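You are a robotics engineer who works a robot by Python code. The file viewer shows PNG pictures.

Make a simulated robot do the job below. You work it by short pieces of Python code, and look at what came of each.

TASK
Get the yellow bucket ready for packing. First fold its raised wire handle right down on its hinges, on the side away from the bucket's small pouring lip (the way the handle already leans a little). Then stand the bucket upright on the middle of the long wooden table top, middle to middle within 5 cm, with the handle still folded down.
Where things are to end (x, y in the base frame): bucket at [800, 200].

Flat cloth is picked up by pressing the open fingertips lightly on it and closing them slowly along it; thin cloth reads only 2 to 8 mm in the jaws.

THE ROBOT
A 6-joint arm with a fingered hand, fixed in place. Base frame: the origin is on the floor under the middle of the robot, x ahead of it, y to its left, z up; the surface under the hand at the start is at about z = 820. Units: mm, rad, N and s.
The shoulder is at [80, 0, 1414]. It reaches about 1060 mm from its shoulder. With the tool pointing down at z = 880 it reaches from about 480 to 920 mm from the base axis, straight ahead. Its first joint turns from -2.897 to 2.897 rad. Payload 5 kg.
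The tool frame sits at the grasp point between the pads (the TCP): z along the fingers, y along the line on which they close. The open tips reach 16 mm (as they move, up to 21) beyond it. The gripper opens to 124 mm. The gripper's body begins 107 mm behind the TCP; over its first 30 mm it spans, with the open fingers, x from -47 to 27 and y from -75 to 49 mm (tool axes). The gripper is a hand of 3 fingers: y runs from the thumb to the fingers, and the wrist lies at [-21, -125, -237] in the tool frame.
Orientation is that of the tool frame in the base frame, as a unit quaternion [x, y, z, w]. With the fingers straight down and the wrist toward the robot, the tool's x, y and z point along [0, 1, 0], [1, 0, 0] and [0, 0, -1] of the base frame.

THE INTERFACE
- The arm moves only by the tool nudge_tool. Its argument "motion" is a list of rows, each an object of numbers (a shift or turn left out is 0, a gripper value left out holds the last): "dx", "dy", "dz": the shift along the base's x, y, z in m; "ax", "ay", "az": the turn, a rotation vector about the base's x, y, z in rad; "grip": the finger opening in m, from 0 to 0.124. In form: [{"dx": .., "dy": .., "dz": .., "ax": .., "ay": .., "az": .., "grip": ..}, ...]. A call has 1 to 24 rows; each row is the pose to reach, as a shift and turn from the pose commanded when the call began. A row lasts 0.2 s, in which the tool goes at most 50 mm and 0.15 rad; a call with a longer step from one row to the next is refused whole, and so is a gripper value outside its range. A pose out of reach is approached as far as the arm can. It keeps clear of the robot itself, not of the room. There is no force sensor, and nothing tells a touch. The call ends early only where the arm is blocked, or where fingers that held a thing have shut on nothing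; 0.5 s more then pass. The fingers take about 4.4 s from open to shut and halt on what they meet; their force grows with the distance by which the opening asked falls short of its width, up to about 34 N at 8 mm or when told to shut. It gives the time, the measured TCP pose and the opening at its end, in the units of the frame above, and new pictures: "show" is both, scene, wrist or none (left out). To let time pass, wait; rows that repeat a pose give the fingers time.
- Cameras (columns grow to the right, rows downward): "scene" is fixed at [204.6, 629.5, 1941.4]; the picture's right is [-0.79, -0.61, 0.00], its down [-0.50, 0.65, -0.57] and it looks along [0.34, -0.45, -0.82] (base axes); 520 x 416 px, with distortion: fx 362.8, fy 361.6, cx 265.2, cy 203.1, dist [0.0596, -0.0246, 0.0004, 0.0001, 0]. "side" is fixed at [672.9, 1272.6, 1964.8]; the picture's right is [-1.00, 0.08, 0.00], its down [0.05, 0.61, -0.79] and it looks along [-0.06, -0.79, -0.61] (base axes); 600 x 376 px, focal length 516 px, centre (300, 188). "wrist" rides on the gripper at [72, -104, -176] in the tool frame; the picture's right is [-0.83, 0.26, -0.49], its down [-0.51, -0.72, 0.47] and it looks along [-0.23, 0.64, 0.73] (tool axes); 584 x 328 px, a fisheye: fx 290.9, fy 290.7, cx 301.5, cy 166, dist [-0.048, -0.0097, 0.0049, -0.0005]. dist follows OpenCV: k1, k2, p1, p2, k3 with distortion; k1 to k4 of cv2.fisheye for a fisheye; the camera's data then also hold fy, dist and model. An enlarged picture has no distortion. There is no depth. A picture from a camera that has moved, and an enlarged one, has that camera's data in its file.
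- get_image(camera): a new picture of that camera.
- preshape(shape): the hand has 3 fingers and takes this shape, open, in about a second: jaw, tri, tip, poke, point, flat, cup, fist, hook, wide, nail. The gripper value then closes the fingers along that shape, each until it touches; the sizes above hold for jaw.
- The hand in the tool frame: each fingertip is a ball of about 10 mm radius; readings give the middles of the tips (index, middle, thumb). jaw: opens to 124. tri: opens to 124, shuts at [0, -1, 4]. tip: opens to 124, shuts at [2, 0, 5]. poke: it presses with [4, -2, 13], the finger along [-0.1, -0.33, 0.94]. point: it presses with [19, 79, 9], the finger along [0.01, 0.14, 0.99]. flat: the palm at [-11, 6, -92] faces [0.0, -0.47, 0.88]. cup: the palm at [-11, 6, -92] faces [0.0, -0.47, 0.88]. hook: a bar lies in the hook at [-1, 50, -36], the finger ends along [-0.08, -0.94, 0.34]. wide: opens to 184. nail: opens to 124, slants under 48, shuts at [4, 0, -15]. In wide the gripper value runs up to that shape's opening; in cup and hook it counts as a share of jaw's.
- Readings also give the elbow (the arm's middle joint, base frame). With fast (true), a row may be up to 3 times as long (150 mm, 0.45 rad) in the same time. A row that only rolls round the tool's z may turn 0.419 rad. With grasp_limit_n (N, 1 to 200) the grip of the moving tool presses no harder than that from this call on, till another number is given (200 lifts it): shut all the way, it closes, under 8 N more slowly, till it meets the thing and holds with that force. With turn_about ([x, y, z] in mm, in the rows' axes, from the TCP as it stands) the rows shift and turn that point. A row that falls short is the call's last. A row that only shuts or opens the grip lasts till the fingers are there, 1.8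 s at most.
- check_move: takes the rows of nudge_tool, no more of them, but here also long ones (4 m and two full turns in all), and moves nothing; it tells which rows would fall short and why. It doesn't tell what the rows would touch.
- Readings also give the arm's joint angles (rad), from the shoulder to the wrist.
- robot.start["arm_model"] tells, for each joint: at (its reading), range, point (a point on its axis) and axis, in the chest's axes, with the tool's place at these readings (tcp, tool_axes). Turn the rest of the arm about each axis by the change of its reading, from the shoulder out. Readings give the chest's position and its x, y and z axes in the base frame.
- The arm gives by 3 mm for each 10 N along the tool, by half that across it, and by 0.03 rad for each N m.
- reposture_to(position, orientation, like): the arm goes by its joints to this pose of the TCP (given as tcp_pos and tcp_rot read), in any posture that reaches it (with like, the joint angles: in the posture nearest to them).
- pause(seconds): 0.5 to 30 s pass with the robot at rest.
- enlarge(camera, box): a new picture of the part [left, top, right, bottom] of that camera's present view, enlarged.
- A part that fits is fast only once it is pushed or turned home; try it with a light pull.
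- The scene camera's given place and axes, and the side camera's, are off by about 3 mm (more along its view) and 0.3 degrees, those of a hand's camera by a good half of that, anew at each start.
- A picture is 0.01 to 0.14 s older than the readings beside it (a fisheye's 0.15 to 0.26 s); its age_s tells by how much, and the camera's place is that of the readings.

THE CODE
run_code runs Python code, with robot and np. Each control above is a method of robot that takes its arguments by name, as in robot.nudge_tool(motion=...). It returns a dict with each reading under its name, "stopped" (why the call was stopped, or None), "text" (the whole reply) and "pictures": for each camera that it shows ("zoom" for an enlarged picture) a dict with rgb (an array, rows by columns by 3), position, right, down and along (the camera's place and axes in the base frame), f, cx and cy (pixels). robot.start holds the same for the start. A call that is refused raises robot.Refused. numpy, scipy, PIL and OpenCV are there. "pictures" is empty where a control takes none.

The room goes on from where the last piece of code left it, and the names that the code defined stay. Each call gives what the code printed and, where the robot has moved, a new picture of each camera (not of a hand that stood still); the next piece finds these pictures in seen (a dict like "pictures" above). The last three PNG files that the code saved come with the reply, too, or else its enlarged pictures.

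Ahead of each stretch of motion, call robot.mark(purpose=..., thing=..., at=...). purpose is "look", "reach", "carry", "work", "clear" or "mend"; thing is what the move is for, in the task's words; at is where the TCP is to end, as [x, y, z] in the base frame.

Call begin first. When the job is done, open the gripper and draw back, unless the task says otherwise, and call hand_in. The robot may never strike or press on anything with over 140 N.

Request:
begin()

```text
The code runs in /workdir/runs/start0.
t: 0.0
tcp_pos: [729.6, -271.8, 1287.0]
tcp_rot: [0.707, 0.707, 0.0, 0.0]
gripper_width: 123.9
shape: jaw
fingertips: [[9.0, 70.7, 4.8], [-15.9, 71.7, 5.2], [-0.6, -72.6, 1.9]]
joint angles: [0.508, 1.023, 0.0, 1.573, 0.326, -1.991, -0.281]
elbow: [407.7, -181.8, 1231.4]
chest position: [0.4, -0.1, 1413.8]
chest axes: [[1.0, 0.0, 0.0], [0.0, 1.0, 0.0], [0.0, 0.0, 1.0]]
at 0 s; pictures: scene, wrist, side
```

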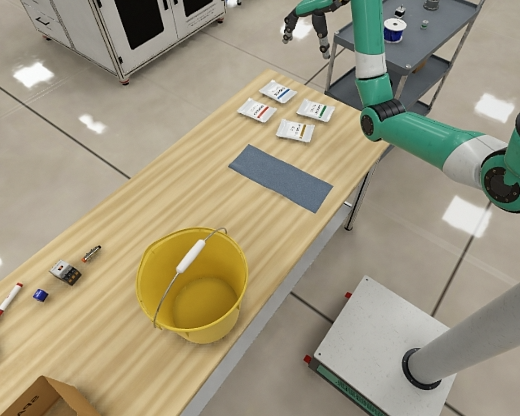

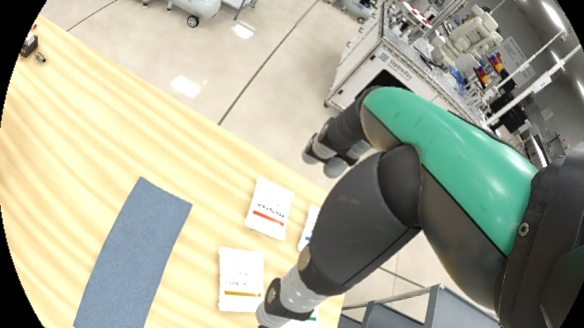

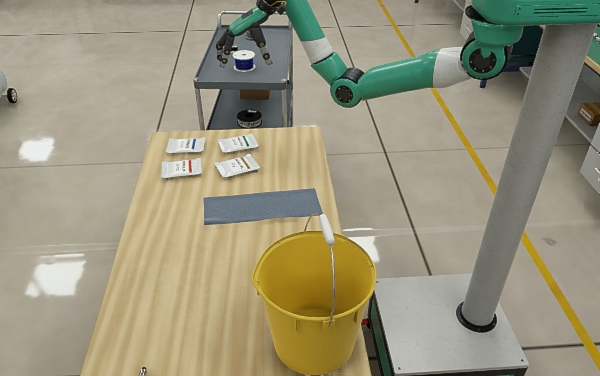

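```python
print(robot.start.keys())
print(robot.start['text'])
print(robot.start['arm_model'])
for k,v in robot.start['pictures'].items():
    print(k,{a:b for a,b in v.items() if a!='rgb'})
zs=robot.enlarge(camera='scene',box=[120,210,270,360])
zd=robot.enlarge(camera='side',box=[230,200,400,376])
for z in (zs,zd):
    p=z['pictures']['zoom']; print(p['rgb'].shape,{a:b for a,b in p.items() if a!='rgb'})
```

```text
dict_keys(['stopped', 'text', 't', 'tcp_pos', 'tcp_rot', 'gripper_width', 'shape', 'fingertips', 'joint angles', 'elbow', 'chest position', 'chest axes', 'pictures', 'arm_model'])
t: 0.0
tcp_pos: [729.6, -271.8, 1287.0]
tcp_rot: [0.707, 0.707, 0.0, 0.0]
gripper_width: 123.9
shape: jaw
fingertips: [[9.0, 70.7, 4.8], [-15.9, 71.7, 5.2], [-0.6, -72.6, 1.9]]
joint angles: [0.508, 1.023, 0.0, 1.573, 0.326, -1.991, -0.281]
elbow: [407.7, -181.8, 1231.4]
chest position: [0.4, -0.1, 1413.8]
chest axes: [[1.0, 0.0, 0.0], [0.0, 1.0, 0.0], [0.0, 0.0, 1.0]]
{'at': [0.50807, 1.02276, 0.0, 1.57237, 0.32673, -1.99212, -0.28065], 'range': [[-2.86234, 2.86234], [-1.15192, 2.16421], [0.0, 0.0], [0.03491, 2.56563], [-2.86234, 2.86234], [-2.00713, 0.95993], [-3.00197, 3.00197]], 'point': [[79.9, 0.1, 106.9], [80.0, 0.1, 0.2], [172.8, -51.6, -64.7], [407.5, -182.3, -182.2], [490.5, -228.5, -102.2], [604.1, -291.8, 111.6], [646.3, -291.8, 55.7]], 'axis': [[0.0, 0.0, -1.0], [-0.4865, -0.8737, 0.0], [0.0, 0.0, 0.0], [-0.4865, -0.8737, 0.0], [0.4541, -0.2528, 0.8543], [-0.2212, -0.9609, -0.1667], [0.6018, 0.0, -0.7986]], 'slides': [False, False, False, False, False, False, False], 'tcp': [729.0, -270.5, -125.9], 'tool_axes': [[0.0, 1.0, 0.0], [1.0, 0.0, 0.0], [0.0, 0.0, -1.0]]}
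scene {'position': array([ 204.6,  629.5, 1941.4]), 'right': array([-0.7936, -0.6085,  0.    ]), 'down': array([-0.5016,  0.6542, -0.5661]), 'along': array([ 0.3444, -0.4492, -0.8244]), 'f': 362.8, 'cx': 265.2, 'cy': 203.1, 'fy': 361.6, 'dist': array([ 0.0596, -0.0246,  0.0004,  0.0001,  0.    ]), 'model': 'radial', 'age_s': 0.069}
wrist {'position': array([ 625.5, -199.2, 1463.5]), 'right': array([ 0.2628, -0.8296,  0.4927]), 'down': array([-0.7211, -0.5082, -0.471 ]), 'along': array([ 0.6411, -0.2316, -0.7317]), 'f': 290.9, 'cx': 301.5, 'cy': 166.0, 'fy': 290.7, 'dist': array([-0.048 , -0.0097,  0.0049, -0.0005]), 'model': 'fisheye', 'age_s': 0.181}
side {'position': array([ 672.9, 1272.6, 1964.8]), 'right': array([-0.9971,  0.0765,  0.    ]), 'down': array([ 0.0466,  0.6064, -0.7938]), 'along': array([-0.0608, -0.7915, -0.6082]), 'f': 516.5, 'cx': 300.0, 'cy': 188.0, 'age_s': 0.06}
(417, 520, 3) {'position': array([ 204.6,  629.5, 1941.4]), 'right': array([-0.7936, -0.6085,  0.    ]), 'down': array([-0.5016,  0.6542, -0.5661]), 'along': array([ 0.3444, -0.4492, -0.8244]), 'f': 1016.6, 'cx': 454.9, 'cy': -19.2, 'age_s': 0.069}
(376, 600, 3) {'position': array([ 672.9, 1272.6, 1964.8]), 'right': array([-0.9971,  0.0765,  0.    ]), 'down': array([ 0.0466,  0.6064, -0.7938]), 'along': array([-0.0608, -0.7915, -0.6082]), 'f': 1103.5, 'cx': 268.0, 'cy': -25.6, 'age_s': 0.06}
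at 0 s; pictures: 002_zoom.png, 003_zoom.png
```

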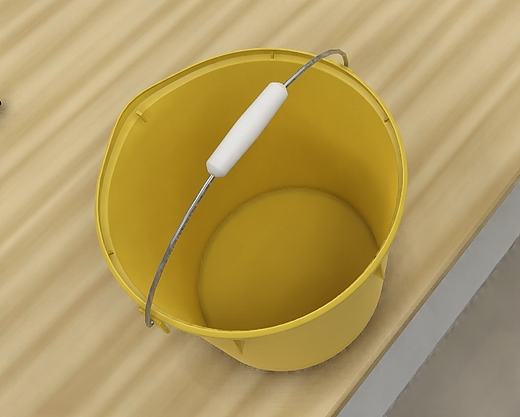

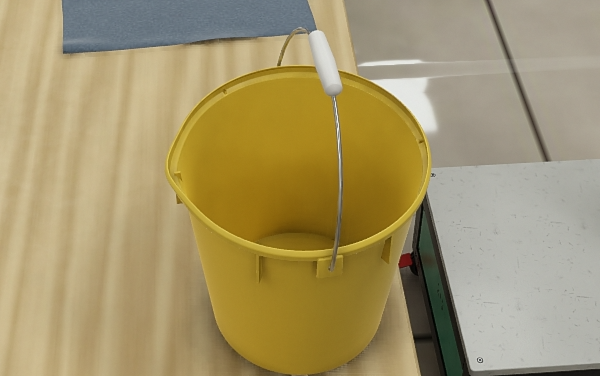

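```python
import cv2
from PIL import Image, ImageDraw
from scipy.spatial.transform import Rotation as R
from scipy.optimize import least_squares
def ray(c,u,v):
    fx=c['f'];fy=c.get('fy',fx)
    K=np.array([[fx,0,c['cx']],[0,fy,c['cy']],[0,0,1.]])
    if c.get('model')=='radial':
        x,y=cv2.undistortPoints(np.array([[[u,v]]],float),K,np.array(c['dist']))[0,0]
    elif c.get('model')=='fisheye':
        x,y=cv2.fisheye.undistortPoints(np.array([[[u,v]]],float),K,np.array(c['dist']))[0,0]
    else: x=(u-c['cx'])/fx;y=(v-c['cy'])/fy
    d=x*np.array(c['right'])+y*np.array(c['down'])+np.array(c['along'])
    return np.array(c['position'],float),d/np.linalg.norm(d)
def proj(c,P):
    P=np.atleast_2d(np.array(P,float))-c['position']
    Q=np.stack([P@c['right'],P@c['down'],P@c['along']],1)
    fx=c['f'];fy=c.get('fy',fx)
    K=np.array([[fx,0,c['cx']],[0,fy,c['cy']],[0,0,1.]])
    if c.get('model')=='radial':
        return cv2.projectPoints(Q,np.zeros(3),np.zeros(3),K,np.array(c['dist']))[0][:,0]
    if c.get('model')=='fisheye':
        return cv2.fisheye.projectPoints(Q[None],np.zeros(3),np.zeros(3),K,np.array(c['dist']))[0][0]
    return np.stack([fx*Q[:,0]/Q[:,2]+c['cx'],fy*Q[:,1]/Q[:,2]+c['cy']],1)
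def atz(c,u,v,z):
    o,d=ray(c,u,v); return o+d*(z-o[2])/d[2]
def tri(*obs):
    A=np.zeros((3,3));b=np.zeros(3);rs=[]
    for c,u,v in obs:
        o,d=ray(c,u,v);M=np.eye(3)-np.outer(d,d);A+=M;b+=M@o;rs.append((o,M))
    P=np.linalg.solve(A,b)
    return P.round(1),[round(float(np.linalg.norm(M@(P-o))),1) for o,M in rs]
S=zs['pictures']['zoom'];D=zd['pictures']['zoom']
S0=robot.start['pictures']['scene'];D0=robot.start['pictures']['side']
print('grip near end',tri((S,214,173),(D,334,94)))
print('grip far end',tri((S,281,86),(D,315,32)))
print('hinge near',tri((S,149,324),(D,331,269)))
print('lip',tri((S,128,106),(D,166,166)))
for p in [(150,133),(320,126),(83,372),(370,372)]: print('side table',atz(D0,*p,820).round())
for p in [(271,67),(393,143),(182,412),(0,284)]: print('scene table',atz(S0,*p,820).round())
z1=robot.enlarge(camera='scene',box=[130,280,217,350])
z2=robot.enlarge(camera='scene',box=[180,215,267,285])
z3=robot.enlarge(camera='side',box=[285,285,385,348])
```

```text
grip near end (array([ 547.8,  487.5, 1209.6]), [0.7, 0.7])
grip far end (array([ 556.5,  401.5, 1216.5]), [0.4, 0.4])
hinge near (array([ 558.6,  591.1, 1071.5]), [0.6, 0.6])
lip (array([ 717.5,  463.9, 1092.3]), [2.2, 2.2])
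side table [1162. -647.  820.]
side table [ 439. -650.  820.]
side table [1154.  492.  820.]
side table [442. 547. 820.]
scene table [1155. -657.  820.]
scene table [ 434. -551.  820.]
scene table [438. 687. 820.]
scene table [1152.  780.  820.]
at 0 s; pictures: 004_zoom.png, 005_zoom.png, 006_zoom.png
```

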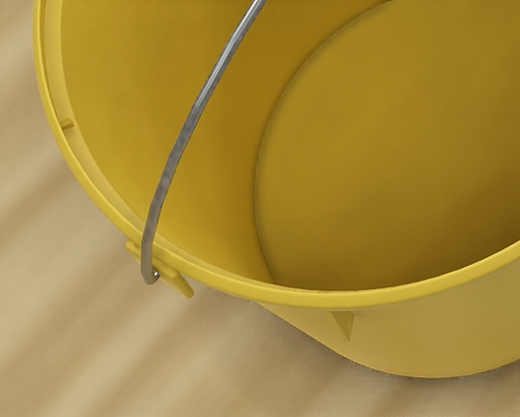

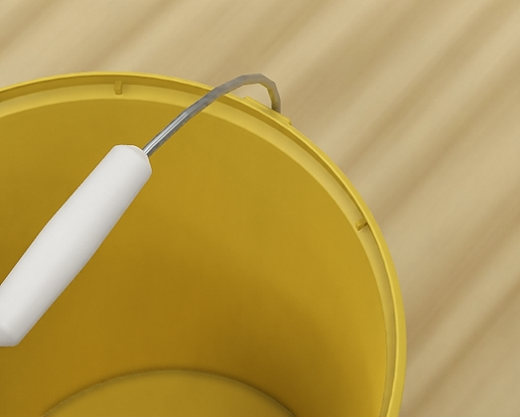

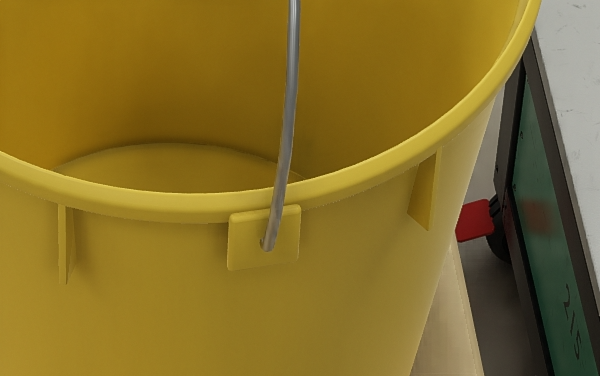

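```python
Z1=z1['pictures']['zoom'];Z2=z2['pictures']['zoom'];Z3=z3['pictures']['zoom']
print('hinge hole',tri((Z1,157,275),(Z3,267,243)), 'wire end',tri((Z1,150,279),(Z3,269,247)))
def ymask(c):
    h=cv2.cvtColor(c['rgb'],cv2.COLOR_RGB2HSV)
    m=((h[...,1]>150)&(h[...,0]>17)&(h[...,0]<32)).astype(np.uint8)
    m=cv2.morphologyEx(m,cv2.MORPH_CLOSE,np.ones((9,9),np.uint8))
    cs,_=cv2.findContours(m,cv2.RETR_EXTERNAL,cv2.CHAIN_APPROX_NONE)
    return max(cs,key=cv2.contourArea)[:,0]
cS=ymask(S);cD=ymask(D)
selS=[p for p in cS if (p[0]>240 and p[1]<240 and not 310<p[0]<355) or (p[0]<130 and 215<p[1]<300)][::6]
selD=[p for p in cD if (p[0]>350 and p[1]<195) or (250<p[0]<310 and p[1]<100)][::4]
obs=[(S,*p) for p in selS]+[(D,*p) for p in selD]
obs+=[(Z1,*p) for p in [(230,292),(300,306),(400,301),(480,276)]]*4
obs+=[(Z3,*p) for p in [(30,181),(100,205),(170,213),(330,193),(400,163),(480,100)]]*4
def res(x):
    return [np.linalg.norm(atz(c,u,v,x[2])[:2]-x[:2])-x[3] for c,u,v in obs]
r=least_squares(res,[570,450,1095,135],loss='soft_l1');print(r.x,np.std(r.fun))
rim=r.x
def circ(cx,cy,z,r,n=90):
    a=np.linspace(0,2*np.pi,n);return np.stack([cx+r*np.cos(a),cy+r*np.sin(a),z+0*a],1)
def overlay(c,curves,name,s=2):
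    im=Image.fromarray(c['rgb']);im=im.resize((im.width*s,im.height*s),Image.LANCZOS);d=ImageDraw.Draw(im)
    for P,col in curves:
        for u,v in proj(c,P): 
            u=(u+.5)*s;v=(v+.5)*s
            d.ellipse([u-1.5,v-1.5,u+1.5,v+1.5],fill=col)
    im.save(name)
for c,n in((S,'a.png'),(D,'b.png')):
    overlay(c,[(circ(*rim),'red'),(circ(rim[0],rim[1],820,105),'blue')],n)
```

```text
hinge hole (array([ 558.1,  588.5, 1068.6]), [0.4, 0.4]) wire end (array([ 558.1,  591.5, 1070.5]), [0.7, 0.7])
[ 574.02620182  447.43446116 1085.45657882  138.5772599 ] 1.6149491112679415
at 0 s; pictures: a.png, b.png
```

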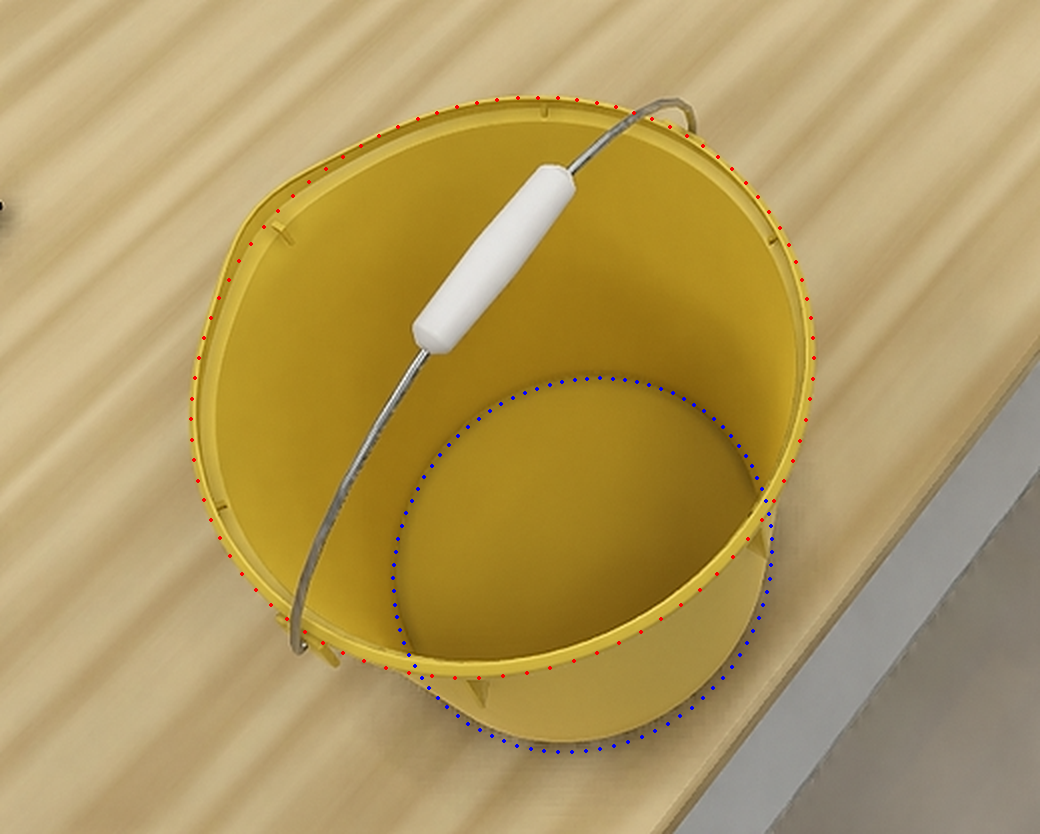

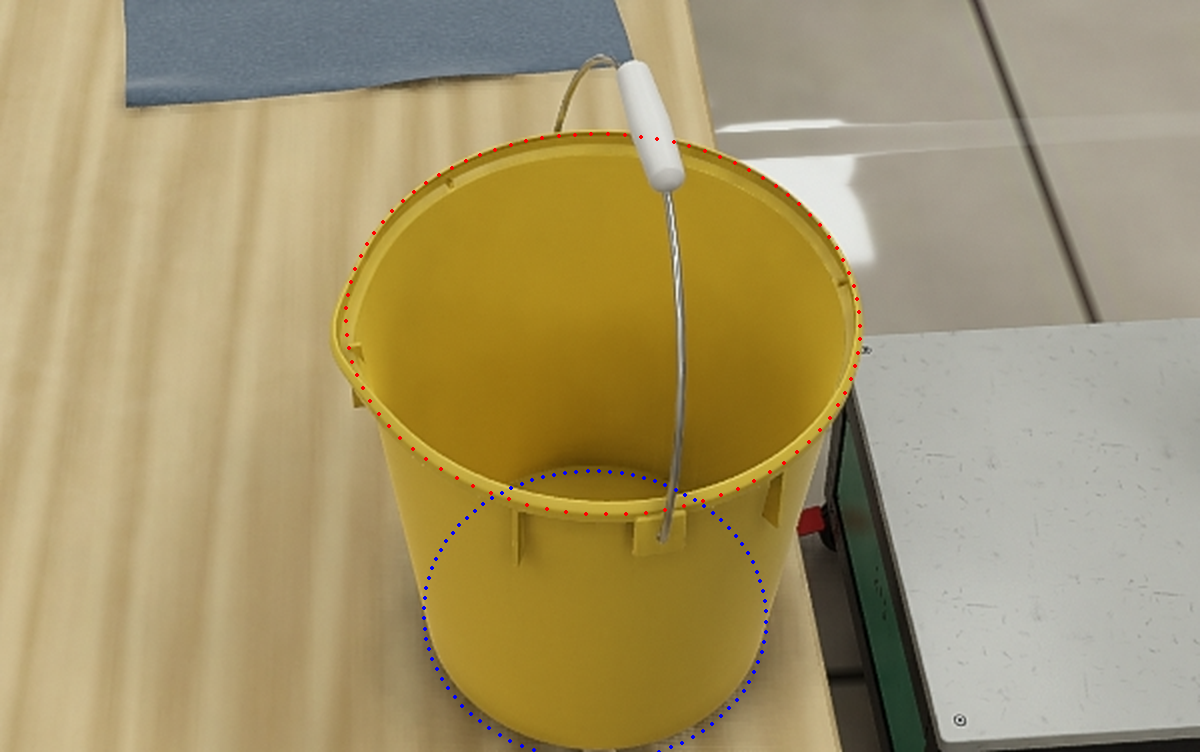

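```python
h1=robot.enlarge(camera='side',box=[195,0,315,75])
h2=robot.enlarge(camera='scene',box=[270,0,360,72])
h3=robot.enlarge(camera='side',box=[275,200,375,263])
```

```text
at 0 s; pictures: 007_zoom.png, 008_zoom.png, 009_zoom.png
```

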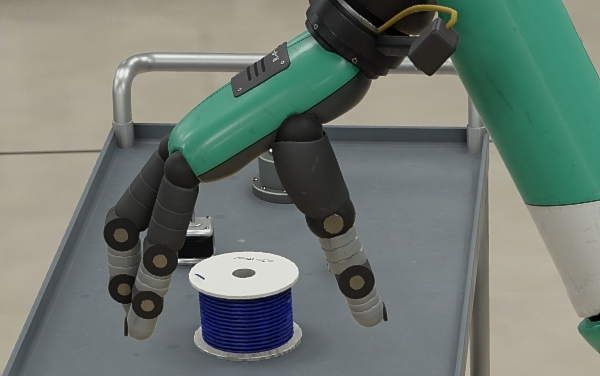

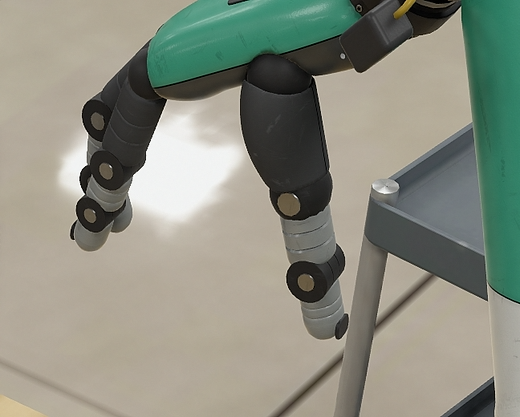

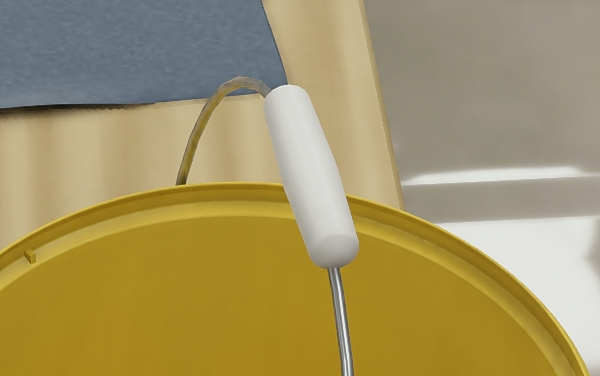

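```python
H1=h1['pictures']['zoom'];H2=h2['pictures']['zoom'];H3=h3['pictures']['zoom']
T0=np.array(robot.start['tcp_pos']);R0=R.from_quat(robot.start['tcp_rot'])
for n,a,b in [('th ip',(356,283),(305,282)),('th mcp',(333,224),(288,203)),('th base',(301,130),(278,78)),('th tip',(367,312),(323,320)),('ix pip',(160,261),(106,166)),('ix dip',(147,306),(91,215)),('ix mcp',(180,165),(148,80)),('ix tip',(141,326),(90,236))]:
    P,e=tri((H1,*a),(H2,*b));print(n,R0.inv().apply(P-T0).round(),e)
print('grip ends',tri((H3,334,250),(S,216,170)),tri((H3,284,101),(Z2,133,164)))
AM=robot.start['arm_model']
q0=np.array(AM['at']);PT=np.array(AM['point']);AX=np.array(AM['axis']);RG=np.array(AM['range']);CH=np.array(robot.start['chest position'])
def fk(q):
    Rm=np.eye(3);t=np.zeros(3);pts=[]
    for i in range(7):
        pts.append(Rm@PT[i]+t+CH)
        if i==2: continue
        Ri=R.from_rotvec(AX[i]/np.linalg.norm(AX[i])*(q[i]-q0[i])).as_matrix()
        t=Rm@(PT[i]-Ri@PT[i])+t;Rm=Rm@Ri
    return Rm@np.array(AM['tcp'])+t+CH,R.from_matrix(Rm@np.array(AM['tool_axes']).T),np.array(pts)
idx=[0,1,3,4,5,6]
def ik(P,Rt,qs=None):
    qs=q0 if qs is None else np.array(qs)
    def f(x):
        q=np.zeros(7);q[idx]=x;p,r,_=fk(q)
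        return np.r_[(p-P)/300,(r*Rt.inv()).as_rotvec()]
    s=least_squares(f,qs[idx]);q=np.zeros(7);q[idx]=s.x
    return q,np.linalg.norm(s.fun),np.minimum(q-RG[:,0],RG[:,1]-q)[idx].min()
def ori(yaw,pitch=0,roll=0):
    # pitch>0: fingers point away from the robot
    return R.from_euler('z',yaw)*R.from_euler('y',-pitch)*R.from_euler('x',roll)*R0
np.set_printoptions(suppress=True,precision=3,linewidth=150)
for name,P in [('top',(552,445,1215)),('mid',(471,436,1175)),('down',(430,432,1110)),('far rim',(700,500,1030)),('target far',(930,250,1030))]:
    for yaw in (0.112,0.4,0.7):
        for pit in (-0.2,0,0.3,0.6):
            q,e,m=ik(np.array(P),ori(yaw,pit));print(name,yaw,pit,q,round(e,4),round(m,2),fk(q)[2][3].round())
```

```text
th ip [ 31. -68. -32.] [0.9, 0.9]
th mcp [ 37. -56. -72.] [0.7, 0.7]
th base [  34.  -40. -128.] [0.4, 0.4]
th tip [ 18. -74.  -7.] [0.6, 0.6]
ix pip [ 39.  50. -54.] [1.5, 1.5]
ix dip [ 36.  60. -23.] [0.6, 0.6]
ix mcp [  35.   32. -107.] [2.9, 2.9]
ix tip [28. 66. -6.] [0.0, 0.0]
grip ends (array([ 547.5,  484.9, 1212.7]), [0.0, 0.0]) (array([ 556. ,  405.2, 1213.7]), [0.5, 0.5])
top 0.112 -0.2 [-0.805  0.886  0.     1.693 -0.347 -2.198  0.434] 0.0 -0.19 [ 321.  250. 1182.]
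top 0.112 0 [-0.864  0.794  0.     1.834  2.654 -4.212  3.534] 0.0 -2.2 [ 291.  246. 1151.]
top 0.112 0.3 [-0.953  0.637  0.     1.992 -0.673 -1.818  0.387] 0.0 0.19 [ 242.  227. 1104.]
top 0.112 0.6 [-1.03   0.464  0.     2.072 -0.855 -1.505  0.471] 0.0 0.49 [ 194.  190. 1061.]
top 0.4 -0.2 [-0.767  0.878  0.     1.714 -0.188 -2.164  0.228] 0.0 -0.16 [ 328.  239. 1179.]
top 0.4 0 [-0.801  0.775  0.     1.884  2.875 -4.246  3.346] 0.0 -2.24 [ 302.  229. 1145.]
top 0.4 0.3 [-0.855  0.598  0.     2.082 -0.372 -1.771  0.202] 0.0 0.24 [ 255.  201. 1093.]
top 0.4 0.6 [-0.905  0.399  0.     2.194 -0.483 -1.41   0.258] 0.0 0.37 [ 203.  156. 1047.]
top 0.7 -0.2 [-0.726  0.881  0.     1.707 -0.013 -2.142  0.017] 0.0 -0.14 [ 338.  229. 1180.]
top 0.7 0 [-0.729  0.772  0.     1.89  -0.019 -2.016  0.015] 0.0 -0.01 [ 317.  212. 1144.]
top 0.7 0.3 [-0.733  0.587  0.     2.106 -0.027 -1.748  0.015] 0.0 0.26 [ 276.  176. 1091.]
top 0.7 0.6 [-0.737  0.379  0.     2.233 -0.036 -1.366  0.019] 0.0 0.33 [ 221.  128. 1043.]
mid 0.112 -0.2 [-0.906  0.723  0.     1.916 -0.414 -2.272  0.466] 0.0 -0.27 [ 268.  240. 1129.]
mid 0.112 0 [-0.98   0.637  0.     2.028  2.569 -4.153  3.568] 0.0 -2.15 [ 236.  231. 1104.]
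mid 0.112 0.3 [-1.091  0.482  0.     2.143 -0.778 -1.86   0.442] 0.0 0.15 [ 185.  202. 1065.]
mid 0.112 0.6 [-1.186  0.312  0.     2.181 -0.985 -1.552  0.56 ] 0.0 0.38 [ 142.  153. 1031.]
mid 0.4 -0.2 [-0.865  0.713  0.     1.942 -0.248 -2.236  0.27 ] 0.0 -0.23 [ 276.  229. 1126.]
mid 0.4 0 [-0.913  0.612  0.     2.086 -0.347 -2.09   0.245] 0.0 -0.08 [ 246.  214. 1097.]
mid 0.4 0.3 [-0.991  0.431  0.     2.247 -0.482 -1.795  0.258] 0.0 0.21 [ 195.  175. 1054.]
mid 0.4 0.6 [-1.062  0.225  0.     2.32  -0.631 -1.414  0.357] 0.0 0.25 [ 144.  115. 1018.]
mid 0.7 -0.2 [-0.819  0.712  0.     1.944 -0.064 -2.211  0.07 ] 0.0 -0.2 [ 286.  220. 1126.]
mid 0.7 0 [-0.832  0.605  0.     2.104 -0.09  -2.065  0.063] 0.0 -0.06 [ 261.  199. 1095.]
mid 0.7 0.3 [-0.854  0.41   0.     2.29  -0.127 -1.758  0.067] 0.0 0.25 [ 213.  152. 1049.]
mid 0.7 0.6 [-0.875  0.183  0.     2.384 -0.17  -1.329  0.098] 0.0 0.18 [ 154.   88. 1013.]
down 0.112 -0.2 [-0.967  0.556  0.     2.001 -0.417 -2.21   0.545] 0.0 -0.2 [ 224.  208. 1082.]
down 0.112 0 [-1.049  0.468  0.     2.093 -0.583 -2.063  0.526] 0.0 -0.06 [ 191.  193. 1062.]
down 0.112 0.3 [-1.173  0.318  0.     2.17  -0.813 -1.796  0.576] 0.0 0.21 [ 145.  154. 1032.]
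down 0.112 0.6 [-1.277  0.165  0.     2.165 -1.059 -1.519  0.731] 0.0 0.4 [ 111.  103. 1011.]
down 0.4 -0.2 [-0.925  0.542  0.     2.031 -0.263 -2.164  0.332] 0.0 -0.16 [ 230.  198. 1079.]
down 0.4 0 [-0.982  0.436  0.     2.155 -0.372 -2.002  0.322] 0.0 0.01 [ 198.  176. 1055.]
down 0.4 0.3 [-1.074  0.25   0.     2.279 -0.535 -1.685  0.37 ] 0.0 0.29 [ 148.  124. 1022.]
down 0.4 0.6 [-1.159  0.054  0.     2.307 -0.741 -1.311  0.525] 0.0 0.26 [ 105.   57. 1002.]
down 0.7 -0.2 [-0.876  0.539  0.     2.036 -0.089 -2.134  0.112] 0.0 -0.13 [ 239.  190. 1078.]
down 0.7 0 [-0.897  0.423  0.     2.18  -0.127 -1.964  0.109] 0.0 0.04 [ 209.  161. 1052.]
down 0.7 0.3 [-0.931  0.215  0.     2.333 -0.187 -1.614  0.129] 0.0 0.23 [ 156.  102. 1017.]
down 0.7 0.6 [-0.965 -0.01   0.     2.383 -0.275 -1.152  0.201] 0.0 0.18 [100.  29. 999.]
far rim 0.112 -0.2 [-0.71   0.951  0.     0.951 -0.245 -1.528  0.562] 0.0 0.48 [ 354.  235. 1205.]
far rim 0.112 0 [-0.751  0.81   0.     1.171 -0.37  -1.447  0.584] 0.0 0.56 [ 320.  224. 1157.]
far rim 0.112 0.3 [-0.812  0.638  0.     1.358 -0.585 -1.241  0.669] 0.0 0.77 [ 272.  203. 1104.]
far rim 0.112 0.6 [-0.864  0.503  0.     1.409 -0.882 -0.994  0.875] 0.0 1.01 [ 233.  179. 1070.]
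far rim 0.4 -0.2 [-0.679  0.939  0.     0.976 -0.119 -1.485  0.264] 0.0 0.52 [ 359.  225. 1201.]
far rim 0.4 0 [-0.7    0.781  0.     1.228 -0.182 -1.388  0.275] 0.0 0.62 [ 325.  206. 1147.]
far rim 0.4 0.3 [-0.731  0.586  0.     1.451 -0.295 -1.135  0.326] 0.0 0.87 [ 276.  175. 1090.]
far rim 0.4 0.6 [-0.758  0.428  0.     1.53  -0.485 -0.794  0.473] 0.0 1.04 [ 232.  143. 1053.]
far rim 0.7 -0.2 [-0.647  0.952  0.     0.95   0.023 -1.457 -0.05 ] 0.0 0.55 [ 368.  218. 1205.]
far rim 0.7 0 [-0.643  0.786  0.     1.218  0.035 -1.359 -0.053] 0.0 0.65 [ 338.  193. 1149.]
far rim 0.7 0.3 [-0.637  0.583  0.     1.456  0.057 -1.095 -0.063] 0.0 0.91 [ 290.  156. 1089.]
far rim 0.7 0.6 [-0.632  0.419  0.     1.545  0.098 -0.721 -0.095] 0.0 1.02 [ 246.  121. 1051.]
target far 0.112 -0.2 [-0.277  1.313  0.     0.202 -0.084 -1.027  0.194] 0.0802 0.17 [ 476.  112. 1346.]
target far 0.112 0 [-0.287  1.107  0.     0.581 -0.121 -1.053  0.2  ] 0.0 0.55 [ 453.  110. 1264.]
target far 0.112 0.3 [-0.303  0.819  0.     1.023 -0.196 -0.914  0.233] 0.0 0.99 [ 396.   99. 1160.]
target far 0.112 0.6 [-0.317  0.647  0.     1.163 -0.349 -0.599  0.359] 0.0 1.13 [ 348.   88. 1107.]
target far 0.4 -0.2 [-0.251  1.313  0.     0.202  0.07  -1.016 -0.165] 0.0951 0.17 [ 479.  102. 1347.]
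target far 0.4 0 [-0.24   1.15   0.     0.493  0.114 -1.006 -0.189] 0.0 0.46 [ 464.   94. 1280.]
target far 0.4 0.3 [-0.225  0.838  0.     0.987  0.182 -0.894 -0.217] 0.0 0.95 [ 407.   75. 1166.]
target far 0.4 0.6 [-0.213  0.663  0.     1.134  0.327 -0.582 -0.337] 0.0 1.1 [ 361.   61. 1111.]
target far 0.7 -0.2 [-0.228  1.314  0.     0.202  0.218 -1.043 -0.528] 0.1272 0.17 [ 481.   93. 1347.]
target far 0.7 0 [-0.198  1.288  0.     0.202  0.366 -0.924 -0.636] 0.0254 0.17 [ 482.   81. 1336.]
target far 0.7 0.3 [-0.154  0.935  0.     0.798  0.548 -0.94  -0.687] 0.0 0.76 [ 434.   55. 1200.]
target far 0.7 0.6 [-0.118  0.768  0.     0.944  0.884 -0.739 -0.94 ] 0.0 0.91 [ 395.   37. 1143.]
at 0 s; pictures: none, as the robot has not moved
```

```python
cmdP=np.array([729.5,-271.2,1287.5]);cmdR=R0;cmdG=124.
def mkrows(poses):
    rows=[]
    for P,Rt,g in poses:
        d=(np.array(P)-cmdP)/1000;a=(Rt*cmdR.inv()).as_rotvec()
        rows.append(dict(dx=float(d[0]),dy=float(d[1]),dz=float(d[2]),ax=float(a[0]),ay=float(a[1]),az=float(a[2]),grip=float(g)/1000))
    return rows
def audit(poses,q=None):
    pP,pR=cmdP,cmdR;q=np.array(last['joint angles']) if q is None else q
    for P,Rt,g in poses:
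        q,e,m=ik(np.array(P),Rt,q)
        print(np.round(P),round(g),'step',round(np.linalg.norm(P-pP),1),round((Rt*pR.inv()).magnitude(),3),q.round(2),'err',round(e,3),'margin',round(m,2))
        pP,pR=P,Rt
def go(poses,**kw):
    global cmdP,cmdR,cmdG,last
    last=robot.nudge_tool(motion=mkrows(poses),**kw)
    cmdP,cmdR,cmdG=np.array(poses[-1][0],float),poses[-1][1],poses[-1][2]
    print(last['text']);print('cmd',cmdP.round(1),'stopped',last['stopped'])
    return last
last=robot.start
def slerp(a,b,s): return R.from_rotvec((b*a.inv()).as_rotvec()*s)*a
def ease(n,k=0.25):
    t=(np.arange(n)+.5)/n;v=np.minimum(1,np.minimum(t,1-t)/k);return np.cumsum(v)/v.sum()
def bez(ctrl,ss):
    ctrl=np.array(ctrl,float);t=np.linspace(0,1,400)
    from scipy.special import comb
    n=len(ctrl)-1;C=sum(comb(n,i)*((1-t)**(n-i)*t**i)[:,None]*ctrl[i] for i in range(n+1))
    L=np.r_[0,np.cumsum(np.linalg.norm(np.diff(C,axis=0),axis=1))]
    return [np.array([np.interp(s*L[-1],L,C[:,j]) for j in range(3)]) for s in ss]
HC=np.array([574,447.5,1069.5]);yawB=0.11;RH=145.5
eL=np.array([np.cos(yawB),np.sin(yawB),0]);eZ=np.array([0,0,1.]);eA=np.cross(eZ,eL)
def gripc(th): return HC+RH*(-np.sin(np.radians(th))*eL+np.cos(np.radians(th))*eZ)
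RF=ori(0.13,0.28);tipT=np.array([-3.5,40,5])
pre=gripc(9)+30*eL+45*eZ-RF.apply(tipT)
ss=ease(22,0.2)
Ps=bez([cmdP,[690,-30,1292],[600,300,1295],pre],ss)
app=[(P,slerp(R0,RF,min(1,s*1.8)),124-64*min(1,s*1.2)) for P,s in zip(Ps,ss)]
audit(app)
print(robot.check_move(motion=mkrows(app))['text'])
def foldpose(th,gap=0):
    n=np.radians(35+(th-9)*55/81)
    return (gripc(th)+(21+gap)*(np.cos(n)*eL+np.sin(n)*eZ)-RF.apply(tipT),RF,60)
fp=[foldpose(t) for t in (9,30,50,70,90,105)]
audit(fp)
print(robot.check_move(motion=mkrows([app[-1]]+fp))['text'])
```

```text
[ 729. -266. 1288.] 124 step 4.8 0.004 [ 0.5   1.02  0.    1.59  0.33 -2.   -0.28] err 0.0 margin 0.01
[ 726. -252. 1288.] 122 step 14.4 0.011 [ 0.49  1.    0.    1.63  0.33 -2.01 -0.26] err 0.0 margin 0.0
[ 722. -229. 1288.] 120 step 24.0 0.018 [ 0.46  0.97  0.    1.69  0.32 -2.03 -0.23] err 0.0 margin -0.02
[ 716. -196. 1289.] 116 step 33.6 0.025 [ 0.42  0.94  0.    1.78  0.32 -2.05 -0.2 ] err 0.0 margin -0.04
[ 708. -154. 1289.] 112 step 42.3 0.031 [ 0.36  0.9   0.    1.88  0.3  -2.07 -0.15] err 0.0 margin -0.06
[ 699. -113. 1290.] 107 step 42.3 0.031 [ 0.29  0.86  0.    1.97  0.27 -2.09 -0.11] err 0.0 margin -0.08
[ 690.  -71. 1290.] 103 step 42.3 0.031 [ 0.22  0.83  0.    2.05  0.24 -2.1  -0.08] err 0.0 margin -0.1
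[ 681.  -30. 1290.] 99 step 42.3 0.031 [ 0.15  0.8   0.    2.12  0.19 -2.11 -0.05] err 0.0 margin -0.1
[ 671.   11. 1290.] 94 step 42.3 0.031 [ 0.06  0.77  0.    2.18  0.14 -2.11 -0.03] err 0.0 margin -0.11
[ 661.   52. 1289.] 90 step 42.3 0.031 [-0.03  0.75  0.    2.23  0.07 -2.11 -0.01] err 0.0 margin -0.1
[ 651.   93. 1288.] 86 step 42.3 0.031 [-0.13  0.72  0.    2.27 -0.01 -2.1   0.  ] err 0.0 margin -0.09
[ 640.  134. 1287.] 81 step 42.3 0.031 [-0.23  0.7   0.    2.3  -0.09 -2.08  0.02] err 0.0 margin -0.07
[ 629.  175. 1286.] 77 step 42.3 0.0 [-0.34  0.7   0.    2.3  -0.19 -2.07  0.03] err 0.0 margin -0.07
[ 617.  215. 1284.] 73 step 42.3 0.0 [-0.45  0.69  0.    2.29 -0.29 -2.06  0.06] err 0.0 margin -0.05
[ 605.  256. 1281.] 68 step 42.3 0.0 [-0.55  0.69  0.    2.26 -0.37 -2.04  0.09] err 0.0 margin -0.04
[ 593.  296. 1277.] 64 step 42.3 0.0 [-0.65  0.7   0.    2.22 -0.45 -2.02  0.12] err 0.0 margin -0.01
[ 580.  336. 1273.] 60 step 42.3 0.0 [-0.74  0.7   0.    2.18 -0.53 -1.99  0.16] err 0.0 margin 0.01
[ 567.  376. 1267.] 60 step 42.3 0.0 [-0.82  0.7   0.    2.12 -0.59 -1.96  0.22] err 0.0 margin 0.04
[ 556.  407. 1262.] 60 step 33.6 0.0 [-0.89  0.71  0.    2.07 -0.63 -1.94  0.26] err 0.0 margin 0.07
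[ 548.  429. 1257.] 60 step 24.0 0.0 [-0.93  0.71  0.    2.04 -0.66 -1.92  0.3 ] err 0.0 margin 0.09
[ 543.  442. 1253.] 60 step 14.4 0.0 [-0.95  0.71  0.    2.01 -0.67 -1.91  0.32] err 0.0 margin 0.1
[ 541.  447. 1252.] 60 step 4.8 0.0 [-0.96  0.71  0.    2.   -0.68 -1.9   0.33] err 0.0 margin 0.1
would fall short: row 3, 4, 5, 6, 7, 8, 9, 10, 11, 12, 13, 14, 15, 16, 17, 18, 19, 20, 21, 22 (row 3: joint 5 at its end (1 is at the shoulder); short by 13.0 mm and 0.0 rad; another posture of the arm reaches the last pose)
fingertips at the last pose, as now bent (base frame): [[608.0, 465.0, 1268.0], [613.0, 441.0, 1267.0], [473.0, 438.0, 1230.0]]
[ 529.  445. 1219.] 60 step 747.2 0.309 [-0.98  0.63  0.    2.03 -0.68 -1.87  0.37] err 0.0 margin 0.14
[ 475.  439. 1205.] 60 step 55.2 0.0 [-1.07  0.56  0.    2.14 -0.76 -1.92  0.38] err 0.0 margin 0.09
[ 433.  435. 1175.] 60 step 52.1 0.0 [-1.16  0.46  0.    2.2  -0.82 -1.92  0.43] err 0.0 margin 0.09
[ 403.  431. 1133.] 60 step 51.6 0.0 [-1.22  0.35  0.    2.22 -0.84 -1.88  0.52] err 0.0 margin 0.12
[ 389.  430. 1084.] 60 step 51.1 0.0 [-1.25  0.24  0.    2.2  -0.83 -1.81  0.64] err 0.0 margin 0.2
[ 391.  430. 1046.] 60 step 38.0 0.0 [-1.25  0.18  0.    2.16 -0.82 -1.74  0.72] err 0.0 margin 0.27
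would fall short: row 1, 2, 3, 4, 5, 6 (row 1: joint 5 at its end (1 is at the shoulder); short by 719.0 mm and 0.279 rad; another posture of the arm reaches the last pose)
fingertips at the last pose, as now bent (base frame): [[458.0, 449.0, 1062.0], [462.0, 424.0, 1061.0], [322.0, 422.0, 1025.0]]
at 0 s; pictures: scene, wrist, side
```

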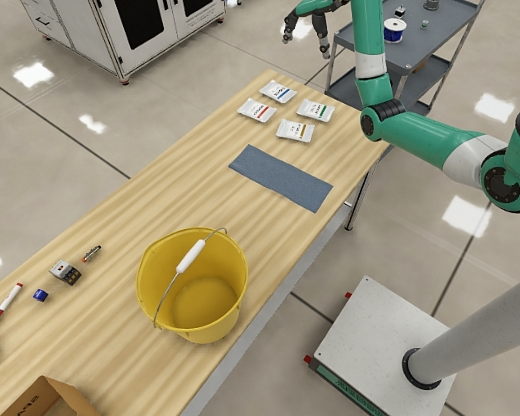

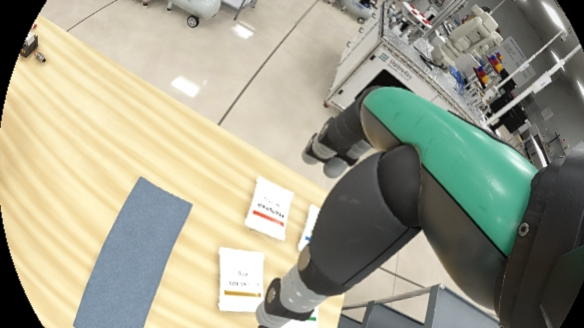

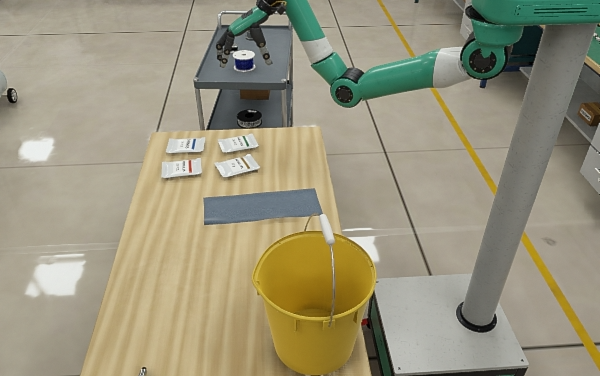

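```python
RF=ori(0.13,0.33)
pre=gripc(9)+34*eL+45*eZ-RF.apply(tipT)
Ps=bez([cmdP,[725,-30,1285],[660,290,1295],pre],ss)
app=[(P,slerp(R0,RF,min(1,s*2.8)),124-64*min(1,(i+1)/18)) for i,(P,s) in enumerate(zip(Ps,ss))]
audit(app)
print(robot.check_move(motion=mkrows(app))['text'])
fp=[foldpose(t) for t in (9,30,50,70,90,105)]
print(robot.check_move(motion=mkrows(app[1::2]+fp))['text'])
```

```text
[ 729. -266. 1287.] 120 step 4.8 0.006 [ 0.5   1.02  0.    1.59  0.33 -1.99 -0.28] err 0.0 margin 0.02
[ 729. -252. 1287.] 117 step 14.5 0.019 [ 0.49  1.    0.    1.63  0.33 -1.99 -0.26] err 0.0 margin 0.01
[ 728. -228. 1287.] 113 step 24.2 0.032 [ 0.46  0.96  0.    1.69  0.33 -2.   -0.23] err 0.0 margin 0.01
[ 726. -194. 1287.] 110 step 33.9 0.045 [ 0.42  0.92  0.    1.78  0.33 -1.99 -0.2 ] err 0.0 margin 0.01
[ 723. -151. 1287.] 106 step 42.7 0.056 [ 0.36  0.87  0.    1.88  0.33 -1.99 -0.16] err 0.0 margin 0.02
[ 718. -109. 1287.] 103 step 42.7 0.056 [ 0.3   0.82  0.    1.97  0.31 -1.97 -0.13] err 0.0 margin 0.03
[ 713.  -66. 1287.] 99 step 42.7 0.056 [ 0.23  0.78  0.    2.06  0.28 -1.95 -0.1 ] err 0.0 margin 0.05
[ 707.  -24. 1287.] 96 step 42.7 0.056 [ 0.15  0.73  0.    2.13  0.24 -1.92 -0.08] err 0.0 margin 0.08
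[ 700.   18. 1286.] 92 step 42.7 0.027 [ 0.07  0.71  0.    2.18  0.17 -1.92 -0.05] err 0.0 margin 0.09
[ 692.   60. 1286.] 88 step 42.7 0.0 [-0.03  0.7   0.    2.21  0.09 -1.93 -0.02] err 0.0 margin 0.08
[ 683.  102. 1285.] 85 step 42.7 0.0 [-0.13  0.69  0.    2.23 -0.   -1.94  0.  ] err 0.0 margin 0.07
[ 673.  143. 1284.] 81 step 42.7 0.0 [-0.24  0.69  0.    2.23 -0.09 -1.94  0.03] err 0.0 margin 0.06
[ 662.  184. 1282.] 78 step 42.7 0.0 [-0.34  0.68  0.    2.23 -0.19 -1.94  0.05] err 0.0 margin 0.06
[ 650.  225. 1280.] 74 step 42.7 0.0 [-0.44  0.68  0.    2.22 -0.27 -1.93  0.08] err 0.0 margin 0.07
[ 636.  265. 1278.] 71 step 42.7 0.0 [-0.54  0.68  0.    2.2  -0.36 -1.92  0.11] err 0.0 margin 0.08
[ 621.  305. 1274.] 67 step 42.7 0.0 [-0.64  0.68  0.    2.17 -0.44 -1.91  0.15] err 0.0 margin 0.1
[ 604.  344. 1270.] 64 step 42.7 0.0 [-0.73  0.68  0.    2.14 -0.51 -1.89  0.19] err 0.0 margin 0.12
[ 586.  382. 1264.] 60 step 42.7 0.0 [-0.82  0.69  0.    2.1  -0.58 -1.87  0.24] err 0.0 margin 0.13
[ 569.  411. 1259.] 60 step 33.9 0.0 [-0.89  0.69  0.    2.06 -0.63 -1.86  0.28] err 0.0 margin 0.15
[ 556.  432. 1254.] 60 step 24.2 0.0 [-0.93  0.69  0.    2.04 -0.67 -1.85  0.31] err 0.0 margin 0.15
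[ 548.  443. 1251.] 60 step 14.5 0.0 [-0.96  0.69  0.    2.02 -0.69 -1.85  0.33] err 0.0 margin 0.16
[ 546.  447. 1250.] 60 step 4.8 0.0 [-0.97  0.69  0.    2.02 -0.7  -1.85  0.34] err 0.0 margin 0.16
every row is in reach
fingertips at the last pose, as now bent (base frame): [[612.0, 466.0, 1269.0], [616.0, 441.0, 1269.0], [478.0, 439.0, 1225.0]]
every row is in reach
fingertips at the last pose, as now bent (base frame): [[457.0, 448.0, 1064.0], [462.0, 424.0, 1063.0], [324.0, 422.0, 1019.0]]
at 0 s; pictures: scene, wrist, side
```

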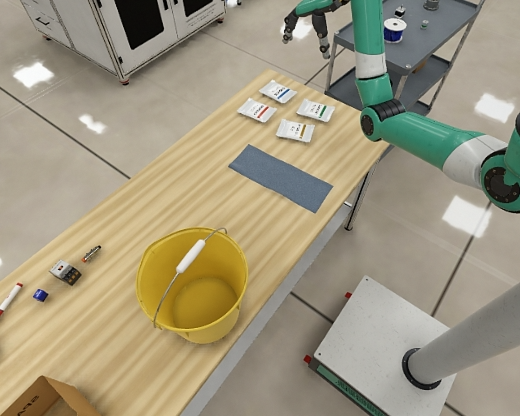

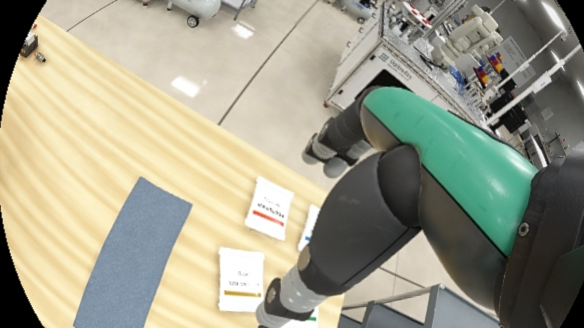

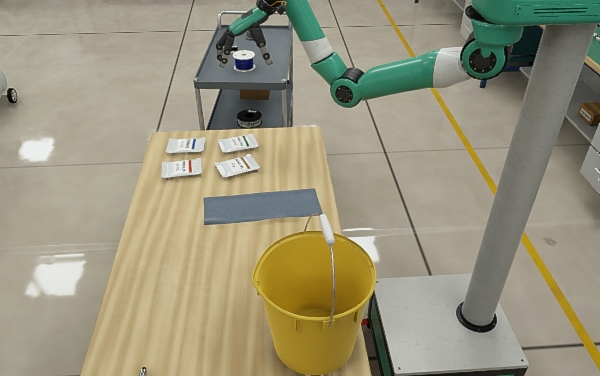

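```python
robot.mark(purpose='reach',thing='wire handle of the yellow bucket',at=[float(x) for x in pre])
go(app)
za=robot.enlarge(camera='side',box=[265,150,405,290])['pictures']['zoom']
zb=robot.enlarge(camera='scene',box=[130,200,270,345])['pictures']['zoom']
```

```text
t: 4.8
tcp_pos: [543.0, 449.1, 1248.3]
tcp_rot: [0.652, 0.74, 0.123, 0.109]
gripper_width: 59.7
shape: jaw
fingertips: [[9.2, 39.4, 4.6], [-14.5, 38.7, 4.6], [-1.0, -41.5, 2.9]]
joint angles: [-0.977, 0.684, 0.0, 2.014, -0.705, -1.845, 0.34]
elbow: [243.0, 239.9, 1115.5]
joints allow a turn about the tool's z of: [0.524, -1.396]
chest position: [0.4, 0.1, 1413.8]
chest axes: [[1.0, 0.0, 0.0], [0.0, 1.0, -0.0001], [0.0, 0.0001, 1.0]]
cmd [ 545.6  447.1 1250. ] stopped None
at 5 s; pictures: scene, wrist, side, 017_zoom.png, 018_zoom.png
```

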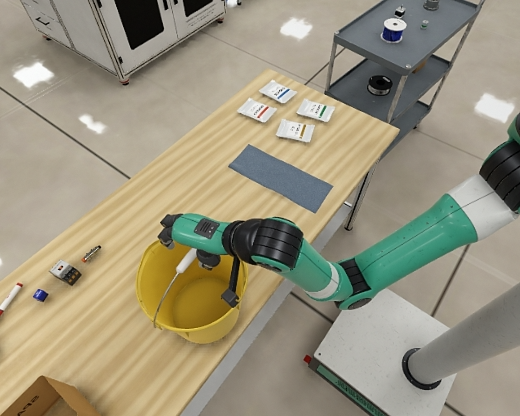

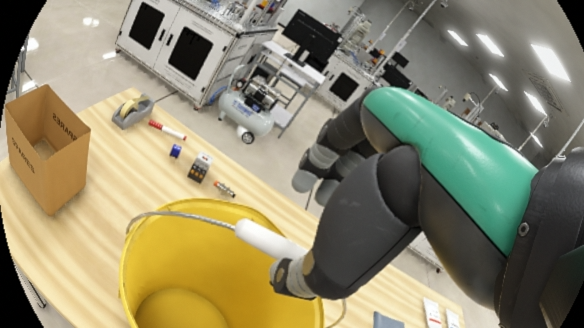

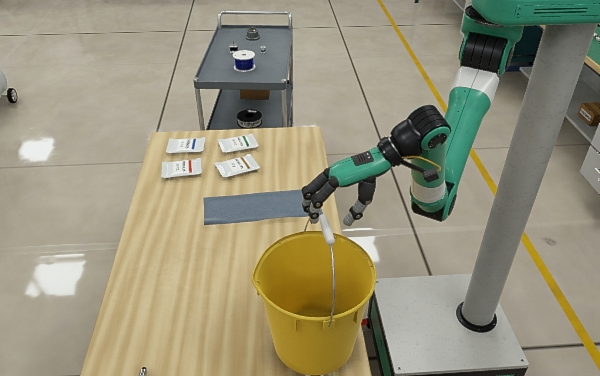

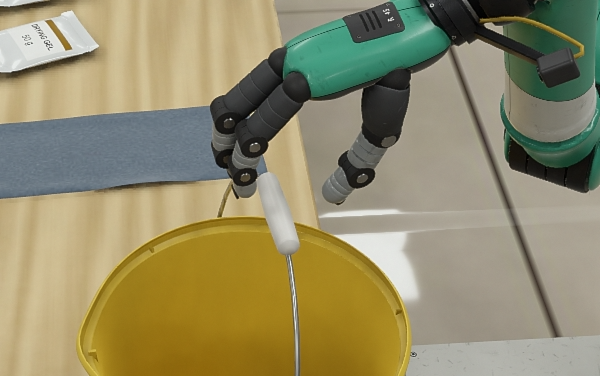

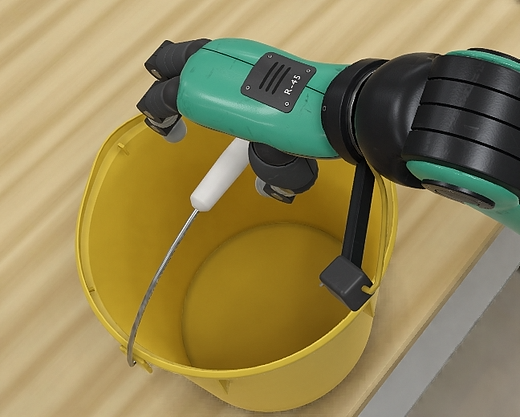

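```python
def tips(r=None):
    r=r or last
    return R.from_quat(r['tcp_rot']).apply(np.array(r['fingertips']))+np.array(r['tcp_pos'])
W=seen['wrist']
print(tips().round(1))
print('index',tri((za,245,188),(zb,175,132)),'thumb',tri((za,334,193),(zb,267,186)))
print('index w',tri((za,245,188),(zb,175,132),(W,303,182)))
print('grip end',tri((H3,334,250),(S,216,170),(W,241,229)))
print('hinge',tri((Z1,157,275),(Z3,267,243),(W,125,248)))
def hmodel(th): return np.array([gripc(th)+s*eA for s in (-42,-21,0,21,42)]+[HC+143*eA,HC-143*eA])
for c,n in((za,'a.png'),(zb,'b.png'),(W,'c.png')):
    overlay(c,[(circ(*rim),'red'),(tips(),'blue'),(hmodel(8.7),'green')],n)
```

```text
[[ 580.3  463.1 1256.7]
 [ 582.6  439.5 1256.5]
 [ 505.1  443.3 1232.1]]
index (array([ 580.7,  465.1, 1258.9]), [0.2, 0.2]) thumb (array([ 507.8,  450. , 1235.9]), [0.4, 0.4])
index w (array([ 580.9,  463.5, 1257. ]), [0.5, 1.4, 1.1])
grip end (array([ 547.1,  483.1, 1208.7]), [1.6, 2.4, 2.6])
hinge (array([ 554.7,  583.8, 1055.8]), [9.3, 4.1, 10.9])
at 5 s; pictures: a.png, b.png, c.png
```

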